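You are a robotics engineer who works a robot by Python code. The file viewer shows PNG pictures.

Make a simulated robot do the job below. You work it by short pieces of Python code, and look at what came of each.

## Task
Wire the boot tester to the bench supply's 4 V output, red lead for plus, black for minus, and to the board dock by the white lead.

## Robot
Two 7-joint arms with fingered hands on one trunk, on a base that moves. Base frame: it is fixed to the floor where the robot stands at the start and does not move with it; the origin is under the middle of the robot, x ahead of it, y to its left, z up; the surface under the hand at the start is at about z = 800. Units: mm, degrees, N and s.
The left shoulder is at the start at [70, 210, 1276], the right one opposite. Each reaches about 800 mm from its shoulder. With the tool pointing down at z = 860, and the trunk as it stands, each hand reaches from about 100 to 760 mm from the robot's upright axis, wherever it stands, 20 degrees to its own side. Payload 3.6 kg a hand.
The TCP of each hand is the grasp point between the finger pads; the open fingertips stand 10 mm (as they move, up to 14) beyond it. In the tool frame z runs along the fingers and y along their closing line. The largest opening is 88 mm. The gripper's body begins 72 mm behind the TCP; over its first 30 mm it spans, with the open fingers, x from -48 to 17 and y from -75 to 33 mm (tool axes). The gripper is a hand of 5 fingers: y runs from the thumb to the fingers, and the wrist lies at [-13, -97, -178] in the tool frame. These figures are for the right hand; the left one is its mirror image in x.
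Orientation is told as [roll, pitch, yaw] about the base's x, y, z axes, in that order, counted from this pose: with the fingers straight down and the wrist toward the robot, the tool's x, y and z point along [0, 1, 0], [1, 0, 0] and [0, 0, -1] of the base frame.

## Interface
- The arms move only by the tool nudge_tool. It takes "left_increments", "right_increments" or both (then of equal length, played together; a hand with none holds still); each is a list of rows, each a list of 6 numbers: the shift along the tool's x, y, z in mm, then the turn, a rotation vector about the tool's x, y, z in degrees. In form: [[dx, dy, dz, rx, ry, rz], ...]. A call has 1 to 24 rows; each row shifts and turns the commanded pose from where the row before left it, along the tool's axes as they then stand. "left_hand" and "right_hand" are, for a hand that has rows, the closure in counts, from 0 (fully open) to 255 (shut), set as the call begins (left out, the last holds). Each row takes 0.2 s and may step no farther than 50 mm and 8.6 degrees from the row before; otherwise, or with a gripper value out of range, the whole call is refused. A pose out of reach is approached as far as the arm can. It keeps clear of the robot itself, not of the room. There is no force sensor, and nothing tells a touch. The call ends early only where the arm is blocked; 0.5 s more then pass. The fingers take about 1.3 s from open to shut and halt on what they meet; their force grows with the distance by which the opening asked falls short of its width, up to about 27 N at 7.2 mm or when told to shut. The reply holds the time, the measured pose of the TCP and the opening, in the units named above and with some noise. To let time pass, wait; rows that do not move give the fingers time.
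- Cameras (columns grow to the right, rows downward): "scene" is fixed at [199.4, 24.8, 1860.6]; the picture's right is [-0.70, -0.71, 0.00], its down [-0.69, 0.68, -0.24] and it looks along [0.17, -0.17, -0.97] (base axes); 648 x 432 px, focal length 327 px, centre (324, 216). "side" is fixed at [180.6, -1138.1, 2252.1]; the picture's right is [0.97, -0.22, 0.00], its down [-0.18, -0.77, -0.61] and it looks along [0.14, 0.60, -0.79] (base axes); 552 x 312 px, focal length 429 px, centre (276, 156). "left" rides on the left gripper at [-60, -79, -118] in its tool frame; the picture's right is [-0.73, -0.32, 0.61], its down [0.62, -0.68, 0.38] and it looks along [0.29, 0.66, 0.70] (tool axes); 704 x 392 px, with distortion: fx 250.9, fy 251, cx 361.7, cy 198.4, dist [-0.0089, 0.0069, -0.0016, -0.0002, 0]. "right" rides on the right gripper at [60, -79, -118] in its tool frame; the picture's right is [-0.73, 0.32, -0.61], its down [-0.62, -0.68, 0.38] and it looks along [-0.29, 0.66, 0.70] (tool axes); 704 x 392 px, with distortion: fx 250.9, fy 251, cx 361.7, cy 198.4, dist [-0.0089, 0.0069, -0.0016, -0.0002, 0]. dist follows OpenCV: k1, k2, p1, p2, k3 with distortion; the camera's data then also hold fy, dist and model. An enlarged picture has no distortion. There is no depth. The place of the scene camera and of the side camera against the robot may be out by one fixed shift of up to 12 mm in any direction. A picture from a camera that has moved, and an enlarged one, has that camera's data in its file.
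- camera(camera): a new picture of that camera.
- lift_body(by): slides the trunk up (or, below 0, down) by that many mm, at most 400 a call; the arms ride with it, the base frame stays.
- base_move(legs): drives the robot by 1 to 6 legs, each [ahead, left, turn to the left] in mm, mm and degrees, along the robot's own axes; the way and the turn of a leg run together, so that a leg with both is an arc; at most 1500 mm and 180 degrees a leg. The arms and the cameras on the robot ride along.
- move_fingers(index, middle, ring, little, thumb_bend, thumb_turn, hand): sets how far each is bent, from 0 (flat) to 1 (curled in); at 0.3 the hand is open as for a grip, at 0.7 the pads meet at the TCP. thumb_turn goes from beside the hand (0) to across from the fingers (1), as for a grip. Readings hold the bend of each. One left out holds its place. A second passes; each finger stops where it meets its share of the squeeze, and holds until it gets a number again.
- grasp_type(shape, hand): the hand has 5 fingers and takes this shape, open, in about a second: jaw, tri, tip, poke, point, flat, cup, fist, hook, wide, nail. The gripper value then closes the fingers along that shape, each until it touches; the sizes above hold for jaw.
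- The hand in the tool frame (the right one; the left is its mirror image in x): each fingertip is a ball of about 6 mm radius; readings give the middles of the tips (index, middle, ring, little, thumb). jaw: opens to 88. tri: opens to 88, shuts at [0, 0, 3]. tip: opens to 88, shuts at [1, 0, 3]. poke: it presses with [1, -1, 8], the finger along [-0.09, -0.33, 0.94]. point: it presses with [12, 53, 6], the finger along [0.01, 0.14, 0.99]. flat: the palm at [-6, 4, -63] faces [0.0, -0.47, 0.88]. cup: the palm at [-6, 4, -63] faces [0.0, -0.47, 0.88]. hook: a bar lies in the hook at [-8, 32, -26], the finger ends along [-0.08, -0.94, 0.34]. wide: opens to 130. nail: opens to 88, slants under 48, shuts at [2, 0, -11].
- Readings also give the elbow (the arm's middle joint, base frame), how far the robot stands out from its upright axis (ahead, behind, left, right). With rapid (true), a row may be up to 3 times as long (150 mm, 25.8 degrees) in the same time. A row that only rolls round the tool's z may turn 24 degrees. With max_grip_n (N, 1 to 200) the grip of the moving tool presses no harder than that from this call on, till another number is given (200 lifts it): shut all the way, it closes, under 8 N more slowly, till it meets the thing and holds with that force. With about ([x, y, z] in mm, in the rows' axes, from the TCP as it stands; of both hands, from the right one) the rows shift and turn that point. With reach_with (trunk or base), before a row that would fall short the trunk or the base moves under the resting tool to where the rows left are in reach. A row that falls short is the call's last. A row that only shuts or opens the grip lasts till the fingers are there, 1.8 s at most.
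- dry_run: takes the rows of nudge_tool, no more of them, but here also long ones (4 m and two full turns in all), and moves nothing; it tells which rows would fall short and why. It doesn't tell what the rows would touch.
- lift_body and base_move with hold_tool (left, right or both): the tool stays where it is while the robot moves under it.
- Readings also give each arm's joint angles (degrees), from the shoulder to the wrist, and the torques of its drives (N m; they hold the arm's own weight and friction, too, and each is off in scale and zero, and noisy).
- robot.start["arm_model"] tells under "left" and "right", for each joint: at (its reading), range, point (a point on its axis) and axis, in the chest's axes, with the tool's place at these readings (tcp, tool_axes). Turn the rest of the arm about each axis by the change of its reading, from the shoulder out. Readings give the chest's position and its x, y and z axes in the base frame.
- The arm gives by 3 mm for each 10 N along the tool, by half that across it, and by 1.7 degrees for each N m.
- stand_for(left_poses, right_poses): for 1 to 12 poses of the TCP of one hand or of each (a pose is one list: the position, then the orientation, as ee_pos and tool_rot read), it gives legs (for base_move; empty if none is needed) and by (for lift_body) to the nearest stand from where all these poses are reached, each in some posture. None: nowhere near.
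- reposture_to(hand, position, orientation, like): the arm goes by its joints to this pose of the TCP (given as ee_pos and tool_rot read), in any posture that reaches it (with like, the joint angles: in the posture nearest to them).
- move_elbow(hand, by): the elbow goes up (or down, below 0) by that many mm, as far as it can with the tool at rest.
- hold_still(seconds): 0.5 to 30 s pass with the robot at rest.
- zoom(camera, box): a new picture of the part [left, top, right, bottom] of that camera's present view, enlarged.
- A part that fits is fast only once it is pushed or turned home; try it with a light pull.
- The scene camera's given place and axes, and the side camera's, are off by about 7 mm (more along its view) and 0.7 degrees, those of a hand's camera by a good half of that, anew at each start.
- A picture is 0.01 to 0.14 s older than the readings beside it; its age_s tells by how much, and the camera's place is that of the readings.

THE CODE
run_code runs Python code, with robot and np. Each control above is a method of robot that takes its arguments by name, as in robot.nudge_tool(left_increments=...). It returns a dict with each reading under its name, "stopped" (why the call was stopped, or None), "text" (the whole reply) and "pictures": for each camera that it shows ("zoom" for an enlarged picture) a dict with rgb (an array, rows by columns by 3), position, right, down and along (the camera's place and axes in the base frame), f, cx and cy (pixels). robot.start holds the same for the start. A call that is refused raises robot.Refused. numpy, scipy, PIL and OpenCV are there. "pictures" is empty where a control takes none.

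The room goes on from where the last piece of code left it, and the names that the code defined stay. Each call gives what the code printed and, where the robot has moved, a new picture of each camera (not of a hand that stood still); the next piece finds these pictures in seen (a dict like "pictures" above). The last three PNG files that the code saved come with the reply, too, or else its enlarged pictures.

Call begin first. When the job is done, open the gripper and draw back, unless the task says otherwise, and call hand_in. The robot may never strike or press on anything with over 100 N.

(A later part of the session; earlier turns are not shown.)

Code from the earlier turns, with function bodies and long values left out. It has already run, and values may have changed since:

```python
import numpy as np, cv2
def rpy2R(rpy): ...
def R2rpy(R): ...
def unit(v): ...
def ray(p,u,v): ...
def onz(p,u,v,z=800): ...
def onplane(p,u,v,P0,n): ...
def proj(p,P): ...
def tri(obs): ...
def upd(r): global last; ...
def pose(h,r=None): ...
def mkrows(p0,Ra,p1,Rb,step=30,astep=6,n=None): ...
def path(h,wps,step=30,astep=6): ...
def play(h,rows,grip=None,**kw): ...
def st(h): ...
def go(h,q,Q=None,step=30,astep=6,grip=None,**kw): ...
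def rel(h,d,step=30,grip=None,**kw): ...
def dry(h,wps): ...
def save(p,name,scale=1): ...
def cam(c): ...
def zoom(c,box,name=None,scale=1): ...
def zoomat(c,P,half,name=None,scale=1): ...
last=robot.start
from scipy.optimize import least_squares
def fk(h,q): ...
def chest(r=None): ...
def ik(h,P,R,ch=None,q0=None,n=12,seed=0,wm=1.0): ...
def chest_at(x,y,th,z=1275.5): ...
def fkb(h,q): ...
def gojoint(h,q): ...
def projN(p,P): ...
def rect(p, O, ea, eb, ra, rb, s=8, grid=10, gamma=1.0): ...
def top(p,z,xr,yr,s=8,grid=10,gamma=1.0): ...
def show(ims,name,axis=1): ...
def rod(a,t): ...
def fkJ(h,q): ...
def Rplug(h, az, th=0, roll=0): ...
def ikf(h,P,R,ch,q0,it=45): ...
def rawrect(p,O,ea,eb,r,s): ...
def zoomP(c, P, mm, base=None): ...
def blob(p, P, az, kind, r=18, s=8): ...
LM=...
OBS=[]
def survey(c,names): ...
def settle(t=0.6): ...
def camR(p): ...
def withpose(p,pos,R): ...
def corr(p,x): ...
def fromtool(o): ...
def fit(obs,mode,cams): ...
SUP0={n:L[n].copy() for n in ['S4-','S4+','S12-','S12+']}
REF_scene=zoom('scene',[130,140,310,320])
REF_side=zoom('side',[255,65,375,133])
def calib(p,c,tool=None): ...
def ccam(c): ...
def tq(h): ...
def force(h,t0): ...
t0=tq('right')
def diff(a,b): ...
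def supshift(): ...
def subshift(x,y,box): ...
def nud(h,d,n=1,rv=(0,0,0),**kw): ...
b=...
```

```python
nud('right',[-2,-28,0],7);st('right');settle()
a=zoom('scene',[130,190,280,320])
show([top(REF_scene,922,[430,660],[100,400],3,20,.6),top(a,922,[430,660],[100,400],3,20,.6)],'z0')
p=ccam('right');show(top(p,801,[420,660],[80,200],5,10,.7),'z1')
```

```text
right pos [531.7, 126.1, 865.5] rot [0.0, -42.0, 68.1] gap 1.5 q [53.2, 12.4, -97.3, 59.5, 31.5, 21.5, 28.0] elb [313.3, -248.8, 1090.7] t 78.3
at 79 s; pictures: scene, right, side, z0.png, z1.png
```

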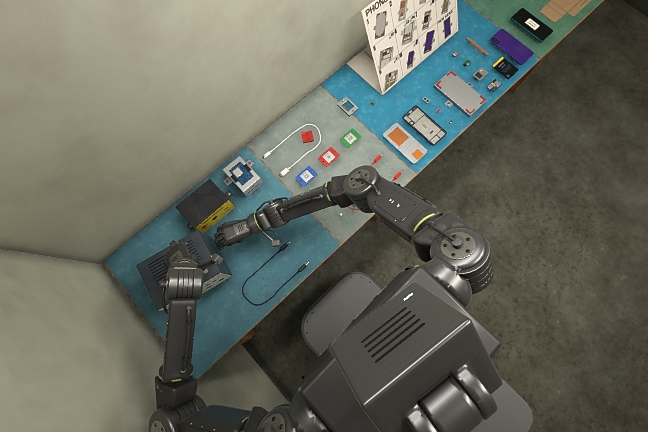

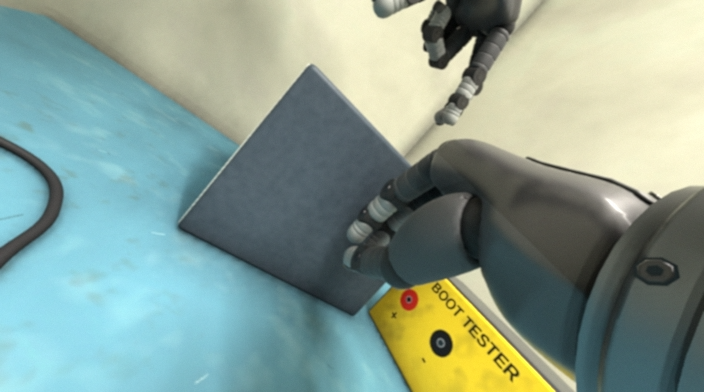

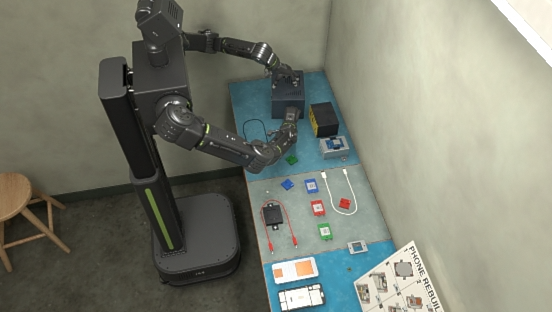

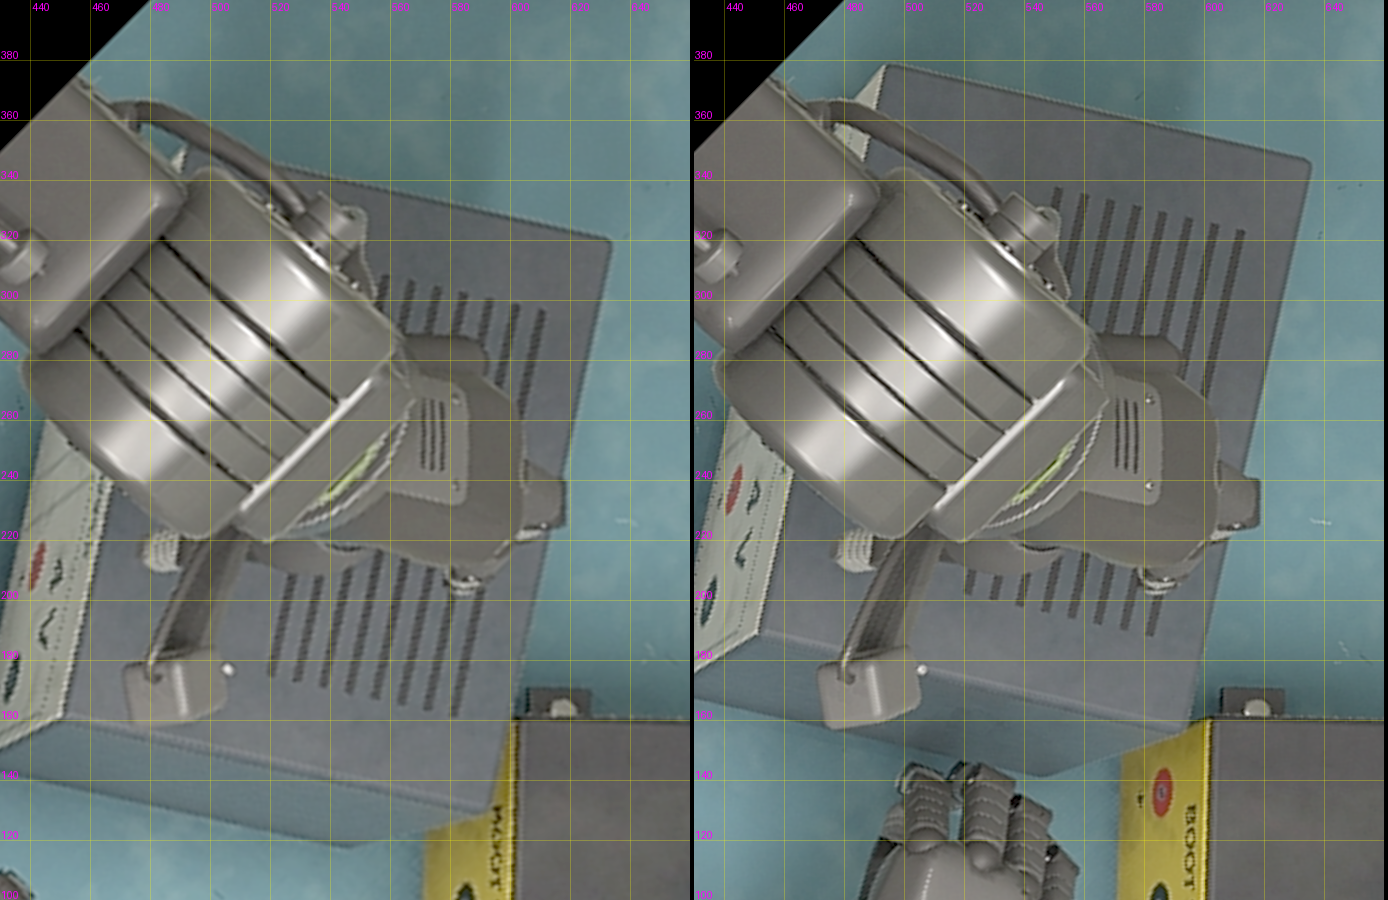

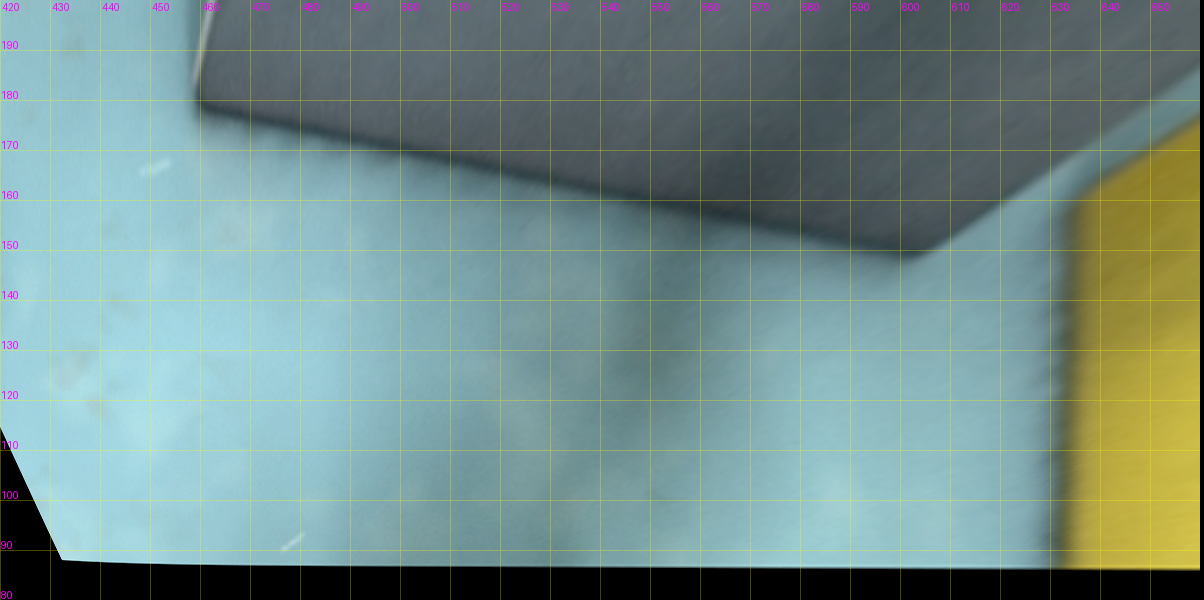

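```python
def suptop():
    a=zoom('scene',[130,210,250,310]);im,_=rawrect(a,[560,340,922],np.array([1.,0,0]),np.array([0,1.,0]),110,2)
    return cv2.cvtColor(im,cv2.COLOR_RGB2GRAY).astype(np.float32)
ST1=suptop()
def suppose():
    g=suptop();best=None
    # template: vents' far ends and the rear left corner, in the picture taken at shift (1,27)
    c=np.array([(542.5+1-560+110)*2,(340+110-(240.5+27))*2])
    for ang in np.arange(-6,14,.5):
        M=cv2.getRotationMatrix2D(tuple(c),ang,1);W=cv2.warpAffine(ST1,M,(440,440))
        q=M@np.array([(603-450)*2,(450-333)*2,1]);x,y=int(q[0]),int(q[1])
        T=W[y-62:y+56,x-80:x+80];m=cv2.matchTemplate(g,T,cv2.TM_CCOEFF_NORMED);_,v,_,l=cv2.minMaxLoc(m)
        if best is None or v>best[0]: best=(v,ang,(l[0]-(x-80))/2+1,-(l[1]-(y-62))/2+27)
    return np.array(best)
print(suppose())
go('right',[570,122,880],[0,-42,68],step=15)
play('right',path('right',[([570,134,880],None)],step=4));t0=tq('right');st('right')
for i in range(12):
    nud('right',[1.2,3,0.5],3)
    F=force('right',t0);s=suppose()
    print(last['right_ee_pos'],F,np.linalg.norm(F).round(),s)
    if np.linalg.norm(F)>60 or last['stopped'] or np.hypot(s[2],s[3])>38: break
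z=zoom('scene',[130,170,300,320],'z0')
```

```text
[ 1.  0.  1. 27.]
right pos [570.3, 121.6, 880.6] rot [0.0, -42.0, 68.1] gap 1.3 q [58.5, 8.6, -102.0, 50.2, 30.6, 26.9, 36.4] elb [329.9, -228.9, 1110.7] t 80.3
right pos [569.6, 132.8, 879.2] rot [0.0, -42.0, 68.0] gap 1.3 q [58.2, 6.7, -101.8, 48.5, 30.5, 26.7, 36.5] elb [328.4, -218.1, 1108.9] t 82.4
[571.5, 136.1, 880.9] [ 5.44  7.1  -4.43] 10.0 [ 1.  0.  1. 27.]
[572.0, 136.5, 881.1] [ 7.08 10.71 -3.92] 13.0 [ 1.  0.  1. 27.]
[575.0, 138.7, 881.8] [10.03 15.28 -2.99] 19.0 [ 1.  0.  1. 27.]
[574.8, 139.2, 881.7] [15.77 27.49 -5.  ] 32.0 [ 0.99  0.5   1.5  27.5 ]
[578.3, 140.9, 879.9] [17.35 34.28 -7.88] 39.0 [ 0.99  2.    3.   29.5 ]
[580.8, 141.2, 882.1] [ 18.76  42.67 -11.03] 48.0 [ 0.99  2.5   4.   31.5 ]
[582.3, 144.1, 881.8] [ 18.58  43.1  -11.57] 48.0 [ 0.98  3.5   4.5  33.  ]
[583.4, 147.4, 882.0] [ 18.78  44.89 -13.53] 51.0 [ 0.99  4.    5.   34.5 ]
[585.4, 148.9, 882.3] [ 19.67  46.48 -12.97] 52.0 [ 0.98  5.    6.   37.5 ]
[586.5, 152.1, 883.1] [ 17.94  46.11 -13.87] 51.0 [ 0.98  6.    6.5  39.5 ]
at 94 s; pictures: scene, right, side, z0.png
```

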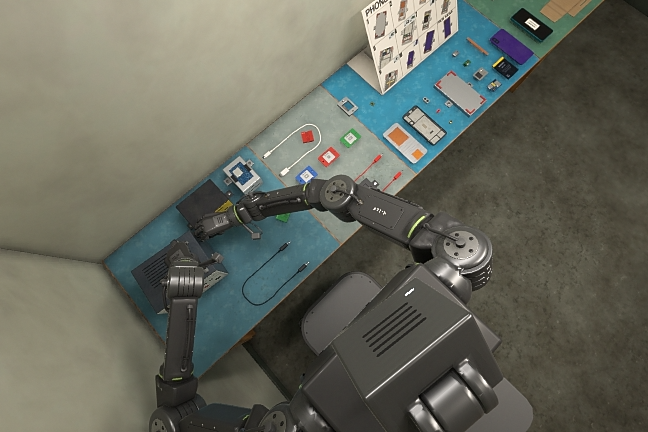

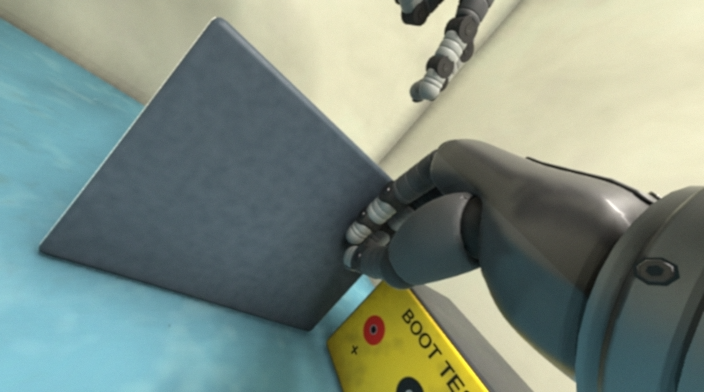

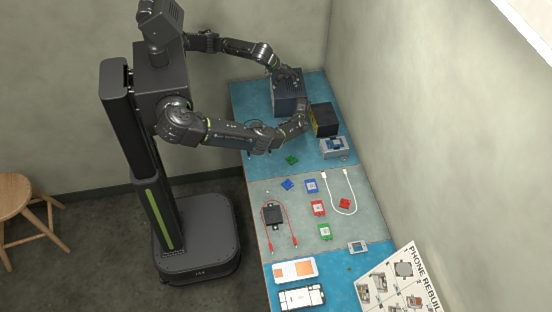

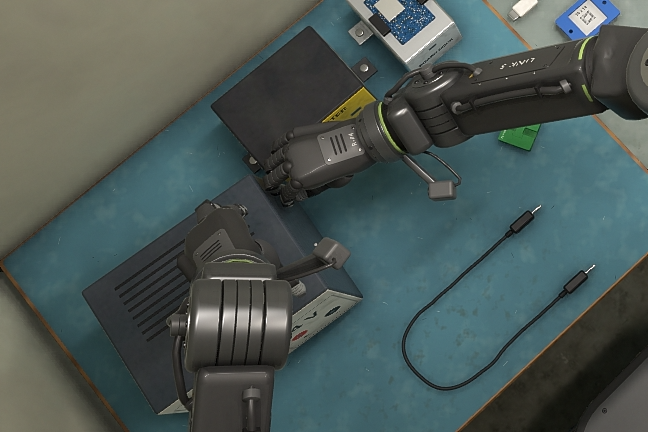

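```python
nud('right',[0.8,3,1],3);print(force('right',t0),suppose())
nud('right',[-10,-30,0],8);st('right');print(suppose())
go('right',[540,60,900],[0,-35,50],step=20);settle()
print(suppose())
p=ccam('right');show(top(p,801,[440,680],[80,220],5,10,.7),'z1')
```

```text
[ 18.62  46.85 -13.34] [ 0.97  6.5   6.5  42.  ]
right pos [573.2, 136.7, 885.4] rot [0.0, -42.0, 68.0] gap 2.2 q [57.6, 6.4, -98.7, 48.2, 24.7, 25.7, 40.3] elb [327.1, -214.0, 1105.8] t 97.5
[ 0.97  6.5   6.5  42.  ]
right pos [541.5, 59.4, 902.6] rot [0.0, -34.9, 50.1] gap 2.2 q [36.4, 24.3, -67.2, 86.7, 19.2, -12.3, 24.7] elb [251.8, -311.1, 1047.3] t 99.1
[ 0.97  6.5   6.5  42.  ]
at 100 s; pictures: scene, right, side, z1.png
```

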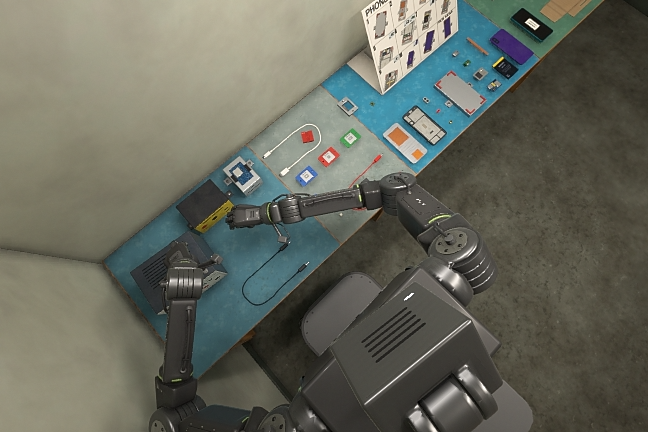

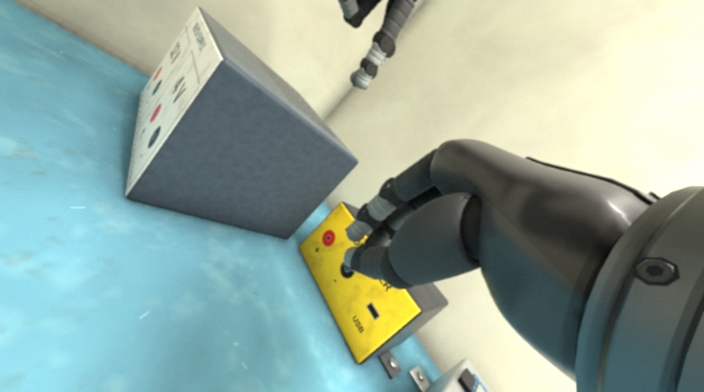

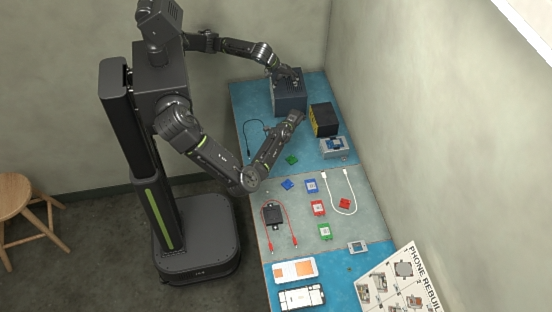

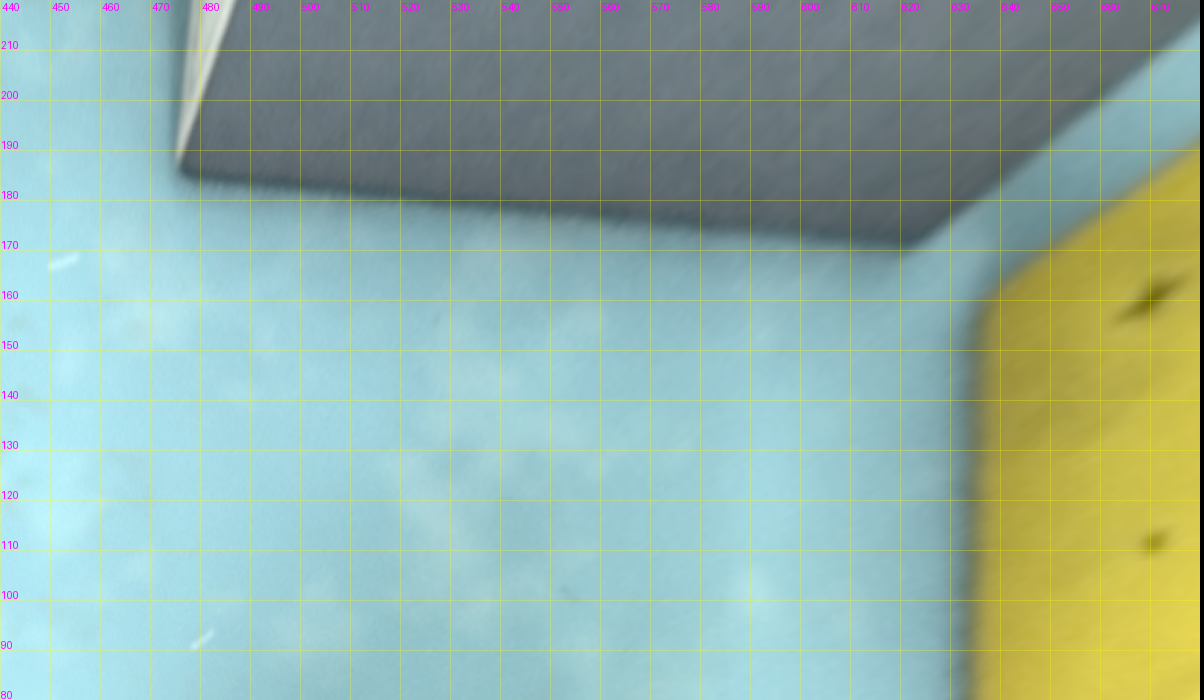

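```python
OBS=[o for o in OBS if o['n'][0]!='S']
c0=np.array([547.5,230.7,0]);
for n in SUP0: LM[n]=(list(rod(np.array([0,0,1.]),np.radians(6.5))@(SUP0[n]-c0)+c0+[6.5,42,0]),-4.5,'disc')
rows=[survey('right',['T+','Tu'])]
go('right',[430,60,920],[0,-25,35],grip=0)
for P,rpy in [([410,140,900],[0,-15,30]),([400,130,930],[10,-22,15]),([420,80,890],[-5,-15,45])]:
    go('right',P,rpy);settle();rows.append(survey('right',list(LM)))
show(rows,'z0',0)
MC,L=fit(OBS,'tool',['right'])
```

```text
T+ [631.   136.29 841.84] (18.0, 18.25)
   Tu [628.27  45.94 842.42] (13.5, 5.875)
right pos [429.0, 61.2, 917.5] rot [0.0, -24.9, 34.8] gap 82.2 q [10.7, 18.2, -53.3, 115.1, -7.8, -49.4, 30.7] elb [143.8, -283.4, 985.5] t 101.7
right pos [410.7, 138.1, 899.5] rot [-0.1, -15.1, 30.1] gap 82.2 q [12.1, 0.8, -57.9, 103.5, -15.7, -63.7, 32.8] elb [150.1, -190.4, 978.5] t 103.8
   Du [626.19 -66.62 844.91] (9.75, 3.625)
   S4+ [478.28 251.08 844.66] (17.75, 18.0)
   S4- [475.18 209.55 843.89] (18.0, 18.125)
   S12+ [485.49 349.99 846.65] (17.375, 17.75)
   S12- [482.52 309.58 845.8 ] (17.5, 17.875)
right pos [399.7, 129.0, 929.9] rot [10.0, -21.7, 15.0] gap 82.2 q [3.3, -0.2, -55.3, 110.7, -28.5, -61.3, 44.7] elb [103.6, -185.1, 968.6] t 105.6
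   T- [629.61  92.89 843.37] (18.0, 18.0)
   T+ [631.   135.2  842.82] (18.125, 18.125)
   Du [626.19 -67.97 843.95] (9.75, 3.75)
   S4+ [478.29 251.23 842.72] (18.0, 18.125)
   S4- [475.17 209.48 841.97] (18.125, 18.125)
   S12+ [485.54 350.72 844.74] (17.5, 18.0)
   S12- [482.55 310.02 843.95] (17.625, 18.0)
right pos [419.2, 81.2, 889.8] rot [-4.7, -15.2, 44.6] gap 82.2 q [18.2, 16.3, -59.5, 109.5, 1.4, -56.0, 22.8] elb [179.1, -272.6, 992.7] t 107.8
   Du [626.19 -67.88 844.91] (9.75, 3.625)
   S4+ [478.3  251.33 843.7 ] (17.5, 18.0)
   S4- [475.23 210.19 842.98] (17.875, 18.125)
   S12+ [485.39 348.71 845.49] (17.0, 17.75)
   S12- [482.46 308.89 844.8 ] (17.25, 17.875)
tool rms 0.5057572309156998 mount [-4.42  2.45  3.05  0.14  0.46  0.54]
   Du [625.67 -66.7  842.14]
   S12+ [487.59 347.17 846.49]
   S12- [483.7  306.83 845.87]
   S4+ [477.94 248.79 845.12]
   S4- [474.09 208.06 844.45]
   T+ [630.16 134.25 843.15]
   T- [629.82  92.56 842.54]
   Tu [628.19  45.72 842.31]
   per view {6: [-0.1, -0.1], 7: [0.7, -0.1], 8: [0.6, -0.0], 9: [-0.6, -0.3], 10: [0.1, 0.4], 11: [-0.2, 0.2], 12: [-0.6, 0.2], 13: [0.1, -0.4], 14: [0.5, -1.5], 15: [-1.0, -0.2], 16: [-0.5, -0.0], 17: [-0.5, -0.1], 18: [-0.2, 0.3], 19: [0.8, 0.1]}
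at 108 s; pictures: scene, right, side, z0.png
```

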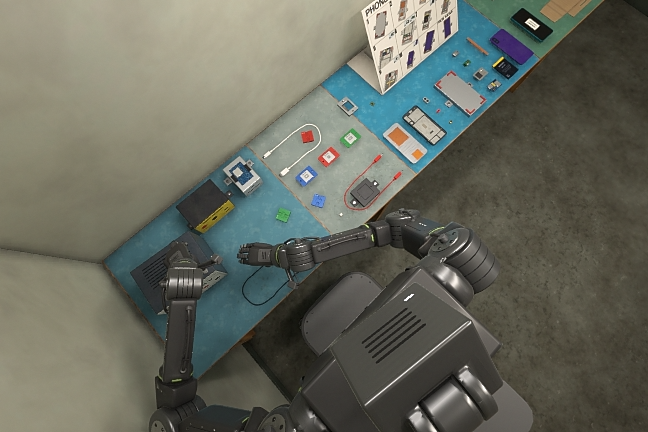

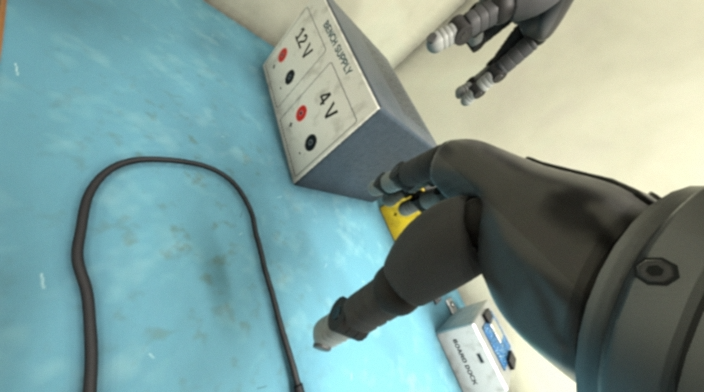

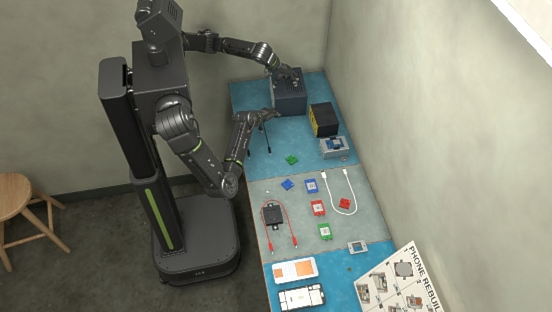

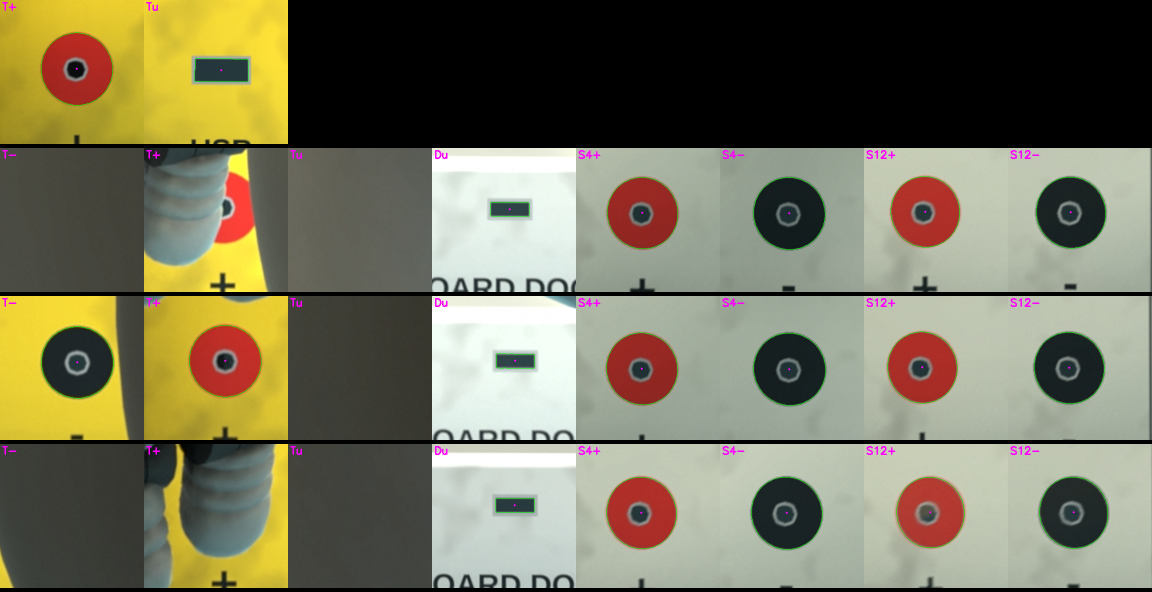

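```python
for n in L: LM[n]=(list(L[n]),-1.5 if n[0]!='S' else -5.3,LM[n][2])
tg=[([613,136,842],-1.5,10,30),([598,136,842],-1.5,10,30),([612,93,842],-1.5,10,10),([610,46,842],-1.5,10,0),([612,-66,842],-1.5,10,0),([460,250,842],-5,10,10),([455,209,842],-5,10,10),([410,0,806],-91,8,0),([316,0,806],-91,8,0),([405,-440,806],-91,8,0),([380,-80,806],-115,8,0)]
res=[]
for bx,by in [(0,-400),(0,-320),(0,-240),(-60,-320),(60,-240),(60,-160)]:
    for th in [-35,-20,-5]:
      for bz in [1300,1400]:
        ch=chest_at(bx,by,th,bz);o=[ikf('left',P,Rplug('left',az,t,ro),ch,[70,30,-90,60,70,-70,60 if az<-50 else 120],35) for P,az,t,ro in tg]
        res.append((round(min(x[0] for x in o[:7])),bx,by,th,bz,[round(x[0]) for x in o]))
for x in sorted(res,key=lambda x:-x[0])[:24]: print(*x)
```

```text
15 0 -400 -20 1300 [18, 15, 23, 24, 15, 33, 19, -5, -5, 6, 4]
5 0 -320 -20 1300 [7, 5, 14, 17, 10, 17, 13, 30, 17, 8, 34]
4 60 -240 -20 1400 [6, 4, 9, 11, 6, 16, 9, 45, 36, 17, 47]
2 0 -240 -5 1300 [5, 2, 10, 13, 9, 10, 5, 36, 25, 12, 34]
2 -60 -320 -35 1300 [18, 15, 23, 25, 15, 5, 2, -5, -5, 10, 8]
0 60 -240 -35 1400 [3, 0, 7, 9, 2, 12, 15, 26, 20, 7, 38]
-1 0 -240 -20 1300 [1, -1, 9, 12, 8, 12, 7, 31, 23, 11, 28]
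-3 60 -160 -20 1400 [1, -1, 5, 7, 3, 3, -3, 41, 35, -8, 46]
-4 60 -240 -5 1300 [-3, -4, 5, 9, 5, 6, 1, 29, 21, 6, 26]
-4 60 -160 -35 1400 [-2, -4, 1, 3, -1, 8, 1, 35, 27, 14, 41]
-6 60 -240 -20 1300 [-5, -6, 3, 6, -2, 1, 0, 26, 21, 5, 23]
-8 60 -160 -20 1300 [-7, -8, -1, 0, -5, -2, -8, 22, 18, 7, 22]
-8 60 -160 -5 1300 [-6, -7, 3, 6, 5, -3, -8, 27, 19, -3, 27]
-9 0 -240 -35 1300 [1, 0, 9, 12, 3, -8, -9, 15, 15, 7, 27]
-12 0 -320 -35 1300 [9, 7, 17, 19, 9, -12, -9, -5, -4, 3, 13]
-18 0 -400 -35 1300 [19, 17, 27, 28, 16, -7, -18, -18, -21, 2, -8]
-18 60 -240 -35 1300 [-5, -7, 3, 4, -4, -13, -18, 14, 13, 2, 22]
-20 60 -160 -35 1300 [-9, -11, -4, -2, -9, -20, -20, 18, 14, 7, 19]
-117 0 -400 -5 1300 [-117, -107, 24, 24, 16, 34, 27, 52, 30, 12, 45]
-123 0 -320 -5 1300 [-123, 9, 16, 18, 12, 21, 15, 42, 31, 13, 38]
-124 0 -240 -35 1400 [-124, 13, 16, 17, 10, 24, 16, 29, 23, 14, 41]
-124 60 -240 -5 1400 [-124, -115, 14, 16, 12, 13, 7, 52, 45, 6, 50]
-126 0 -320 -35 1400 [-126, -114, 26, 26, 15, 26, 23, 16, 6, 18, 15]
-128 60 -160 -5 1400 [-128, -119, 10, 13, -106, 2, -2, 45, 42, -139, 49]
at 108 s; pictures: none, as the robot has not moved
```

```python
for b in [(10,-340,-18,1320),(20,-300,-18,1350)]:
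  ch=chest_at(*b);print(b)
  for P,az,t,ro in tg:
    o=ikf('left',P,Rplug('left',az,t,ro),ch,[70,30,-90,60,70,-70,60 if az<-50 else 120],45)
    o2=ikf('left',P,Rplug('left',az,t,ro),ch,[70,30,-90,60,-110,70,-120 if az<-50 else -60],45)
    print(P,ro,round(o[0]),o[1].round(),o[2].round(),'|',round(o2[0]),o2[1].round())
```

```text
(10, -340, -18, 1320)
[613, 136, 842] 30 11 [  54.   43. -120.   39.   42.  -70.  150.] [ 377.  -38. 1168.] | 12 [  56.   42. -125.   39. -135.   69.  -29.]
[598, 136, 842] 30 9 [  56.   46. -122.   47.   41.  -72.  154.] [ 376.  -24. 1179.] | 10 [  58.   45. -127.   47. -135.   71.  -25.]
[612, 93, 842] 10 17 [  61.   54. -114.   58.   47.  -64.  147.] [ 373.    9. 1212.] | 19 [  64.   53. -120.   58. -130.   62.  -31.]
[610, 46, 842] 0 19 [  63.   57. -113.   65.   52.  -62.  147.] [ 372.   18. 1225.] | 21 [  66.   56. -117.   65. -126.   60.  -32.]
[612, -66, 842] 0 12 [  70.   45. -122.   69.   58.  -69.  158.] [ 407.  -39. 1227.] | 14 [  73.   44. -126.   69. -120.   67.  -21.]
[460, 250, 842] 10 27 [-24.  72. -21.  75.  18. -54. 139.] [ 212.  120. 1215.] | 11 [  47.   80. -115.   75. -153.   47.  -19.]
[455, 209, 842] 10 20 [-18.  76. -33.  83.  19. -61. 148.] [ 225.  121. 1227.] | 10 [  51.   80. -117.   83. -154.   55.  -16.]
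[410, 0, 806] 0 34 [-28.  79. -38.  99. -40. -23. 138.] [ 216.  128. 1241.] | -57 [ -26.   79.  -41.  100. -221.   24.  -41.]
[316, 0, 806] 0 17 [-29.  83. -56. 107. -56. -40. 155.] [ 217.  131. 1258.] | -71 [  36.   83. -127.  107. -235.   47.  -18.]
[405, -440, 806] 0 8 [  61.   15. -125.   94.   14.  -73.  138.] [ 400. -188. 1159.] | 5 [  70.    7. -138.   94. -159.   69.  -30.]
[380, -80, 806] 0 39 [-14.  78. -53. 105. -45. -17. 123.] [ 226.  122. 1231.] | 16 [ -44.   58.   -7.  105. -148.   13. -153.]
(20, -300, -18, 1350)
[613, 136, 842] 30 10 [  51.   36. -121.   34.   44.  -71.  152.] [ 385.  -29. 1174.] | 11 [  52.   35. -125.   34. -132.   70.  -27.]
[598, 136, 842] 30 7 [  53.   39. -124.   43.   44.  -74.  157.] [ 387.  -14. 1186.] | 8 [  55.   38. -128.   43. -132.   73.  -22.]
[612, 93, 842] 10 15 [  58.   49. -114.   57.   47.  -66.  152.] [ 388.   25. 1221.] | 17 [  61.   47. -121.   57. -129.   64.  -26.]
[610, 46, 842] 0 18 [  59.   51. -110.   64.   50.  -63.  152.] [ 387.   36. 1232.] | 20 [  63.   50. -119.   64. -126.   61.  -26.]
[612, -66, 842] 0 11 [  66.   38. -119.   65.   57.  -70.  161.] [ 419.  -31. 1231.] | 14 [  69.   36. -126.   65. -119.   67.  -17.]
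[460, 250, 842] 10 21 [-22.  65. -20.  77.  11. -60. 139.] [ 208.  148. 1210.] | 10 [  49.   75. -120.   77. -154.   52.  -11.]
[455, 209, 842] 10 14 [-17.  68. -31.  84.  12. -67. 147.] [ 222.  149. 1219.] | 9 [  52.   74. -123.   84. -155.   59.   -8.]
[410, 0, 806] 0 46 [-20.  71. -45.  98. -34. -27. 126.] [ 215.  156. 1230.] | -10 [ -40.   48.   -4.   98. -174.   20. -119.]
[316, 0, 806] 0 30 [-30.  73. -51. 105. -51. -40. 142.] [ 200.  165. 1244.] | -59 [  58.   59. -164.  105. -223.   67.   -7.]
[405, -440, 806] 0 10 [  53.    8. -120.   82.   13.  -71.  133.] [ 381. -178. 1156.] | 7 [  64.   -0. -137.   82. -157.   67.  -32.]
[380, -80, 806] 0 41 [ -7.  70. -60. 103. -37. -21. 112.] [ 234.  146. 1220.] | 12 [ -37.   48.  -11.  103. -152.   18. -158.]
at 108 s; pictures: none, as the robot has not moved
```

```python
go('right',[420,-100,960],[0,-20,25])
go('right',[400,-330,980],[0,-25,20])
r=upd(robot.lift_body(by=70));print(r['chest position'])
r=upd(robot.base_move(legs=[[5,-342,0],[0,0,-18]]));print(r['robot x, y, heading'],r['chest position'],r['stands out']);st('left');st('right')
```

```text
right pos [422.4, -99.0, 960.6] rot [-0.1, -20.0, 25.5] gap 82.2 q [5.2, 42.5, -38.4, 134.4, 6.2, -56.6, 36.1] elb [114.7, -406.4, 1039.3] t 110.4
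right pos [396.1, -330.7, 982.0] rot [0.1, -25.1, 19.6] gap 82.2 q [-66.3, 70.3, 32.6, 129.1, 11.4, -11.0, 52.8] elb [-0.8, -504.0, 1218.6] t 113.4
[1.7, -1.4, 1345.9]
[7.5, -343.1, -18.5] [6.2, -340.8, 1344.8] [589.0, 267.0, 487.0, 577.0]
left pos [563.0, -323.2, 1054.1] rot [0.1, 0.1, -18.4] gap 85.9 q [37.2, 44.5, -45.1, 114.3, 30.2, -81.0, 49.3] elb [350.9, -23.7, 1171.1] t 118.2
right pos [276.0, -776.9, 1051.4] rot [-0.1, -25.0, 1.3] gap 82.2 q [-65.5, 69.9, 32.3, 129.4, 14.8, -11.5, 49.0] elb [-156.6, -816.3, 1282.5] t 118.2
at 118 s; pictures: scene, right, left, side
```

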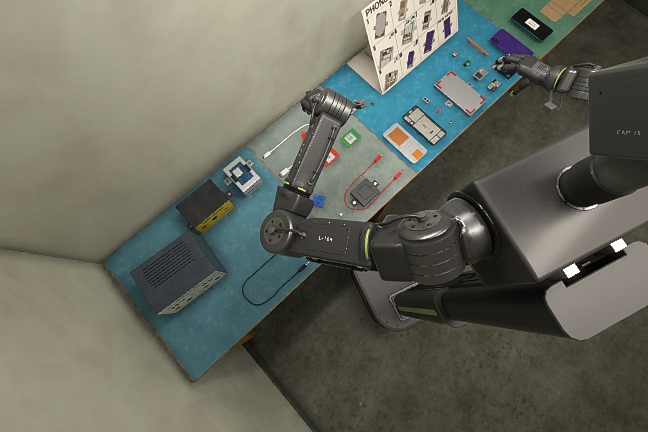

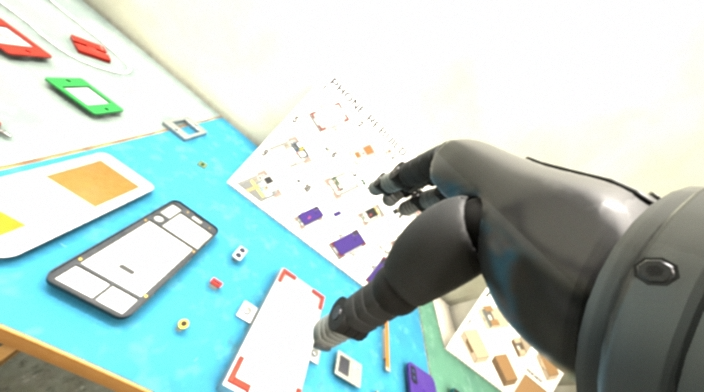

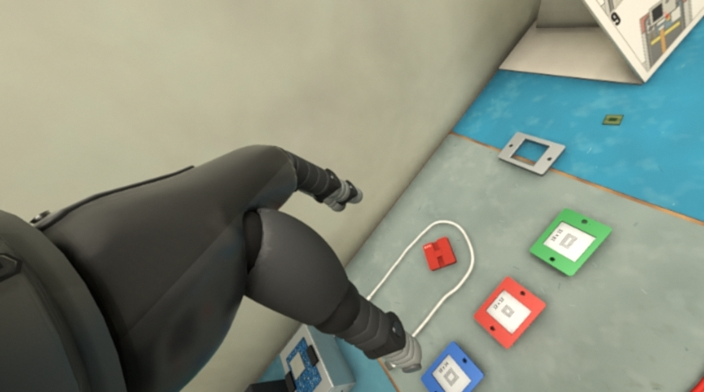

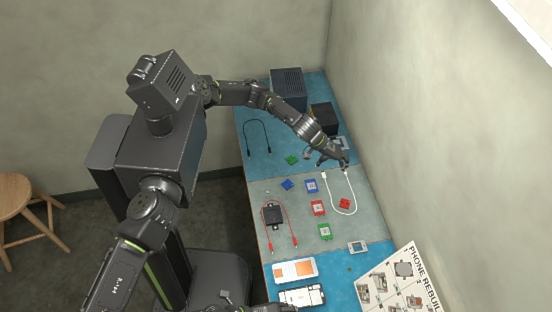

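```python
def gos(h,wps,step=30,astep=6,grip=None,force_=False,**kw):
    rows=path(h,wps,step,astep)
    d=robot.dry_run(**{h+'_increments':rows if len(rows)<=24 else path(h,wps,step=3000,astep=170)})
    if 'every row is in reach' not in d['text']:
        print('DRY:',d['text'].split('\n')[0])
        if not force_: return None
    r=play(h,rows,grip,**kw);st(h);return r
rows=[]
for P,R in [([520,-100,980],[0,-15,5]),([520,40,930],[0,-15,10]),([470,90,910],[0,-25,30]),([540,-20,900],[0,-10,30]),([510,60,880],Rplug('left',-15,15,10)),([520,100,870],Rplug('left',-1.5,15,30)),([520,-20,870],Rplug('left',-1.5,12,0))]:
    if gos('left',[(P,R)],grip=200):
        settle();rows.append(survey('left',list(LM)))
show(rows,'z0',0)
```

```text
left pos [520.6, -100.7, 980.5] rot [-0.1, -15.0, 4.8] gap 17.0 q [4.3, 82.1, -47.6, 124.2, -5.7, -57.9, 103.7] elb [253.2, 117.4, 1281.5] t 120.4
   Du [625.8  -62.   835.02] (10.375, 4.0)
left pos [517.5, 42.8, 930.4] rot [0.3, -14.6, 9.8] gap 19.1 q [-5.3, 90.4, -52.7, 105.6, -23.3, -40.4, 132.8] elb [247.5, 123.5, 1323.4] t 122.6
   Tu [628.22  46.92 838.15] (14.0, 6.125)
   Du [625.58 -70.11 837.42] (10.125, 3.875)
left pos [470.1, 89.4, 908.5] rot [-0.2, -25.1, 30.0] gap 19.1 q [-10.4, 84.2, -56.7, 105.2, -25.6, -66.3, 146.0] elb [236.5, 123.7, 1286.5] t 125.3
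   T- [629.8   91.62 837.84] (18.625, 18.625)
   T+ [630.17 134.76 838.32] (18.75, 18.625)
   Tu [628.12  42.88 837.93] (14.0, 6.0)
   Du [625.49 -73.9  837.59] (10.125, 3.875)
left pos [542.2, -20.7, 901.5] rot [0.0, -10.0, 30.4] gap 19.1 q [7.2, 71.3, -48.9, 103.6, 3.0, -63.0, 110.1] elb [258.4, 94.6, 1228.3] t 127.9
   Du [625.6  -69.44 834.91] (10.25, 4.0)
left pos [509.7, 58.6, 881.9] rot [-15.2, -10.1, 74.9] gap 19.1 q [-0.5, 69.0, -43.1, 97.4, 7.9, -76.1, 146.4] elb [241.8, 96.0, 1215.8] t 130.7
   T- [629.65  86.12 840.41] (18.625, 18.75)
   T+ [630.   128.36 841.32] (18.5, 18.5)
   Tu [627.98  37.69 840.65] (13.875, 6.0)
left pos [521.1, 101.3, 869.1] rot [-14.9, -29.8, 88.4] gap 19.1 q [-2.0, 12.1, 21.3, 77.3, -58.2, -68.3, 106.2] elb [175.5, -97.4, 1047.0] t 134.3
   Tu [627.91  34.97 842.8 ] (13.375, 5.75)
left pos [518.7, -22.7, 869.3] rot [-12.0, 0.0, 88.6] gap 19.1 q [1.5, 1.6, 25.3, 93.8, -34.8, -80.2, 86.9] elb [177.2, -156.4, 1038.8] t 136.5
   T- [629.67  86.63 844.58] (18.125, 18.375)
   T+ [629.97 126.95 845.98] (17.875, 18.125)
   Tu [628.02  39.05 844.8 ] (13.75, 6.0)
   Du [625.46 -74.78 844.17] (9.75, 3.75)
at 137 s; pictures: scene, left, side, z0.png
```

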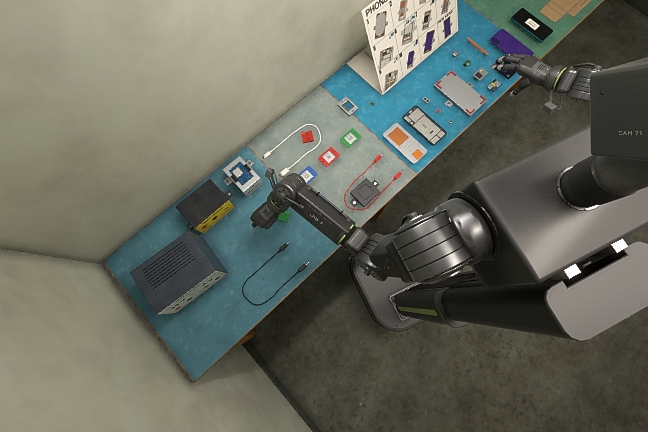

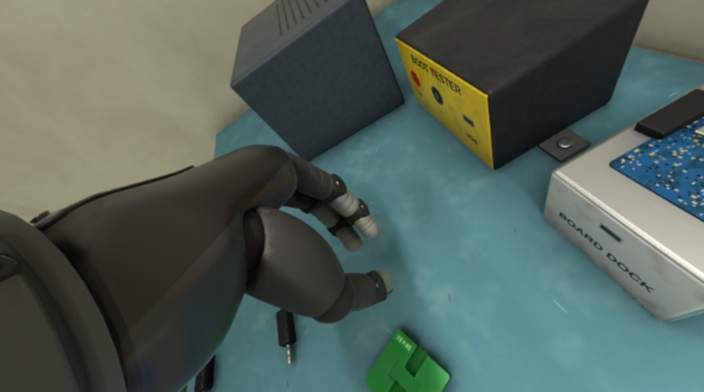

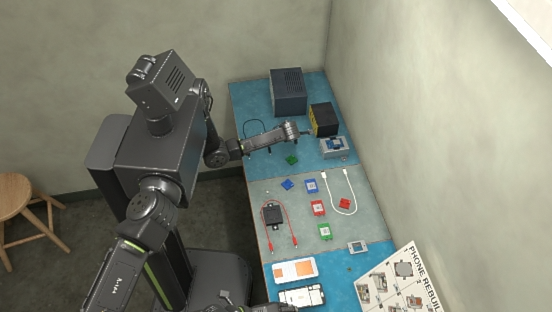

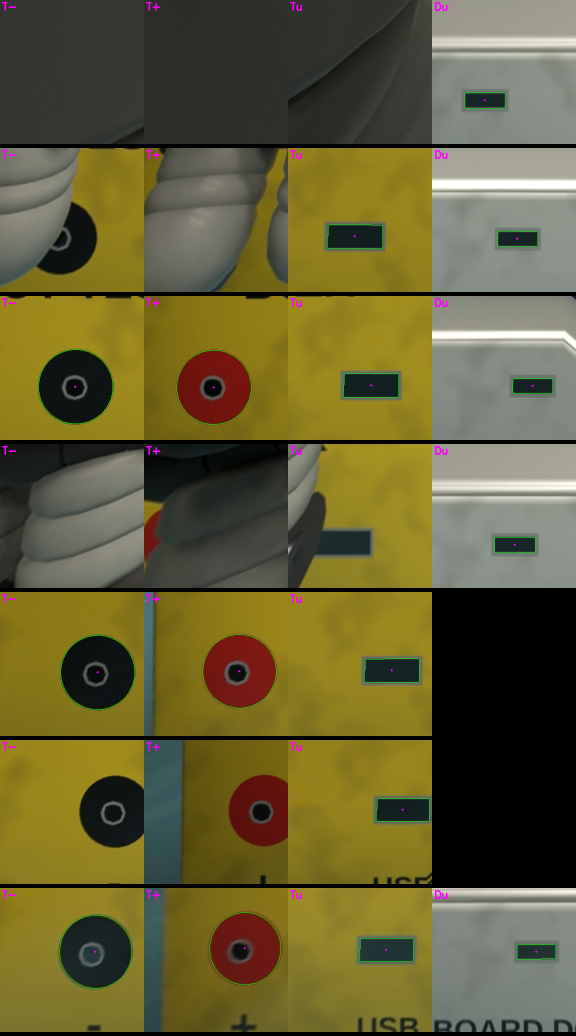

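```python
for o in OBS: o.setdefault('g',0 if o['c']=='right' else 1)
def fit2(obs,wg=.3,verbose=True):
    names=sorted({o['n'] for o in obs});cams=['right','left'];gs=sorted({o['g'] for o in obs});ks=sorted({o['k'] for o in obs})
    base=[fromtool(o) for o in obs];nL=12+3*len(names);nG=nL+3*len(gs)
    def res(x):
        out=[]
        for o,b in zip(obs,base):
            i=cams.index(o['c']);p=corr(b,x[6*i:6*i+6]);X=x[12+3*names.index(o['n']):][:3]+x[nL+3*gs.index(o['g']):][:3]+x[nG+3*ks.index(o['k']):][:3]
            out+=list((proj(p,X)-o['uv'])/p['f']*np.linalg.norm(X-p['position'])/.15)
        Lz=x[12:nL].reshape(-1,3)[:,2]
        return np.r_[out,x[:12]*np.tile([1/3]*3+[1/.35]*3,2),x[nL:nG]*np.repeat([10 if g==0 else wg for g in gs],3),x[nG:]/.6,(Lz-Lz.mean())/.3]
    s=least_squares(res,np.r_[np.zeros(12),np.concatenate([LM[n][0] for n in names]),np.zeros(3*len(gs)+3*len(ks))]);x=s.x
    L={n:x[12+3*i:][:3] for i,n in enumerate(names)}
    if verbose:
        print('rms',np.sqrt((s.fun[:2*len(obs)]**2).mean())*.15,'view rms',np.sqrt((x[nG:]**2).mean()),'\nright',x[:6],'left',x[6:12],'\nstand offsets',x[nL:nG])
        for n in names: print('  ',n,L[n])
        print(x[nG:].reshape(-1,3)[-8:])
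    return {c:x[6*i:6*i+6] for i,c in enumerate(cams)},L,{g:x[nL+3*i:][:3] for i,g in enumerate(gs)}
MC,L,GO=fit2(OBS)
```

```text
rms 0.05447887897848188 view rms 0.4685084678823563 
right [-3.18  0.24  2.9  -0.11  0.04  0.3 ] left [-1.54 -4.46  7.89  0.07  0.07 -0.38] 
stand offsets [-0.    0.   -0.    0.05 -0.87  2.16]
   Du [626.42 -65.72 841.98]
   S12+ [491.19 353.61 842.29]
   S12- [486.92 311.85 842.19]
   S4+ [480.73 252.13 842.14]
   S4- [476.5  210.37 842.03]
   T+ [630.9  136.18 842.23]
   T- [630.05  94.17 842.13]
   Tu [628.65  47.17 842.18]
[[-0.81  1.19 -0.09]
 [ 0.29 -0.75 -0.08]
 [-0.17  0.45  0.59]
 [-0.2   0.41 -0.8 ]
 [-0.22  0.33 -0.08]
 [-0.17 -0.51 -0.01]
 [ 0.67 -0.28  0.37]
 [-0.19  0.32  0.08]]
at 137 s; pictures: none, as the robot has not moved
```

```python
for n in L: LM[n]=(list(L[n]),-1.5 if n[0]!='S' else -5.8,LM[n][2])
def toolcam(p,c): return calib(p,c,(np.zeros(3),np.eye(3)))
def mark(p,pts,r=None,col=(0,255,0)):
    im=p['rgb'].copy()
    for P in pts:
        u,v=proj(p,P)-.5;d=(np.array(P)-p['position'])@p['along']
        cv2.drawMarker(im,(int(round(u)),int(round(v))),col,cv2.MARKER_CROSS,8,1)
        if r: cv2.circle(im,(int(round(u)),int(round(v))),int(r*p['f']/d),col,1)
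    return im
ims=[]
for c,box in [('left',[300,170,480,340]),('right',[280,150,480,370])]:
    T=[]
    for i in range(4): T.append(settle(.5)[c+'_fingertips'])
    T=np.mean(T,0);print(c,T)
    z=zoom(c,box);ims.append(np.vstack([mark(toolcam(z,c),T[[0,1,4]],6),mark(fromtool(dict(c=c,p=z,tool=(np.zeros(3),np.eye(3)))),T[[0,1,4]],6,(255,0,0))]))
show(ims,'z0')
```

```text
left [[ -6.4  15.2   3.5]
 [  7.6  15.6   3.3]
 [ 20.9  -6.8 -46.4]
 [ 30.6  -7.  -52. ]
 [  0.2 -16.2   2.9]]
right [[  5.   48.8   3.3]
 [ -8.9  50.4   2.4]
 [-22.9  49.4   0.6]
 [-36.   48.2 -16.2]
 [ -0.4 -50.2   1.1]]
at 141 s; pictures: scene, side, z0.png
```

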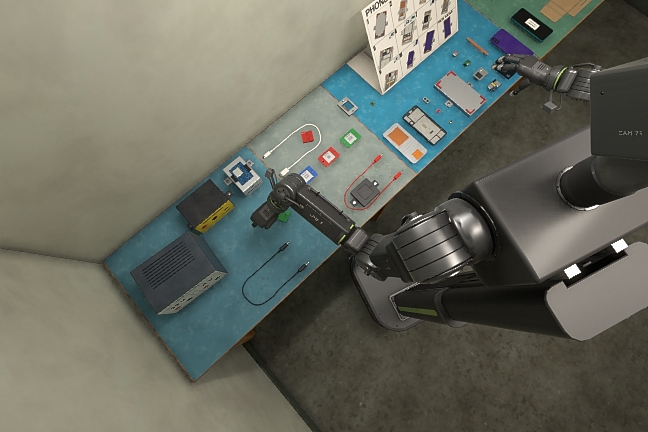

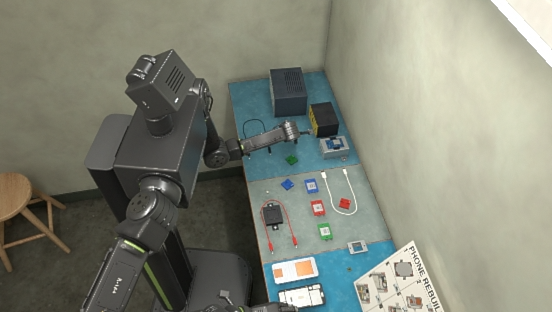

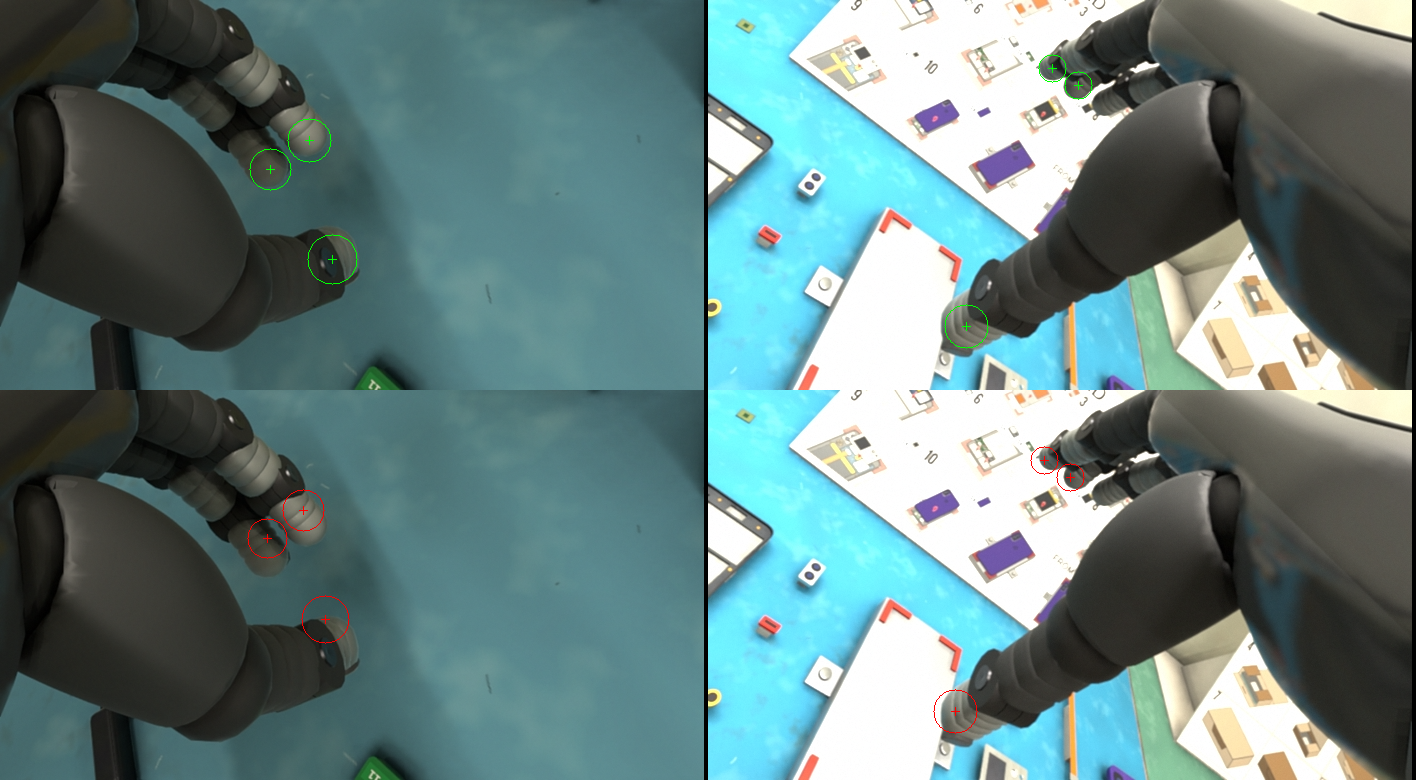

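```python
Rp=Rplug('left',-91.5,10,0)
gos('left',[([520,-60,930],[-10,0,60]),([500,-250,930],[-10,-5,15]),([440,-400,900],Rp)],grip=150)
settle()
p=ccam('left');R1a=calib(zoomP('left',[405,-445,808],45,p),'left')
show([top(R1a,808,[375,435],[-490,-400],8,5),top(p,804,[270,520],[-520,-200],2.25,20)],'z0')
```

```text
left pos [440.8, -399.9, 901.2] rot [-9.9, 0.0, -1.3] gap 35.1 q [-3.8, 8.1, -28.5, 110.1, -16.2, -71.2, 51.9] elb [150.4, -134.2, 1038.9] t 145.5
at 146 s; pictures: scene, left, side, z0.png
```

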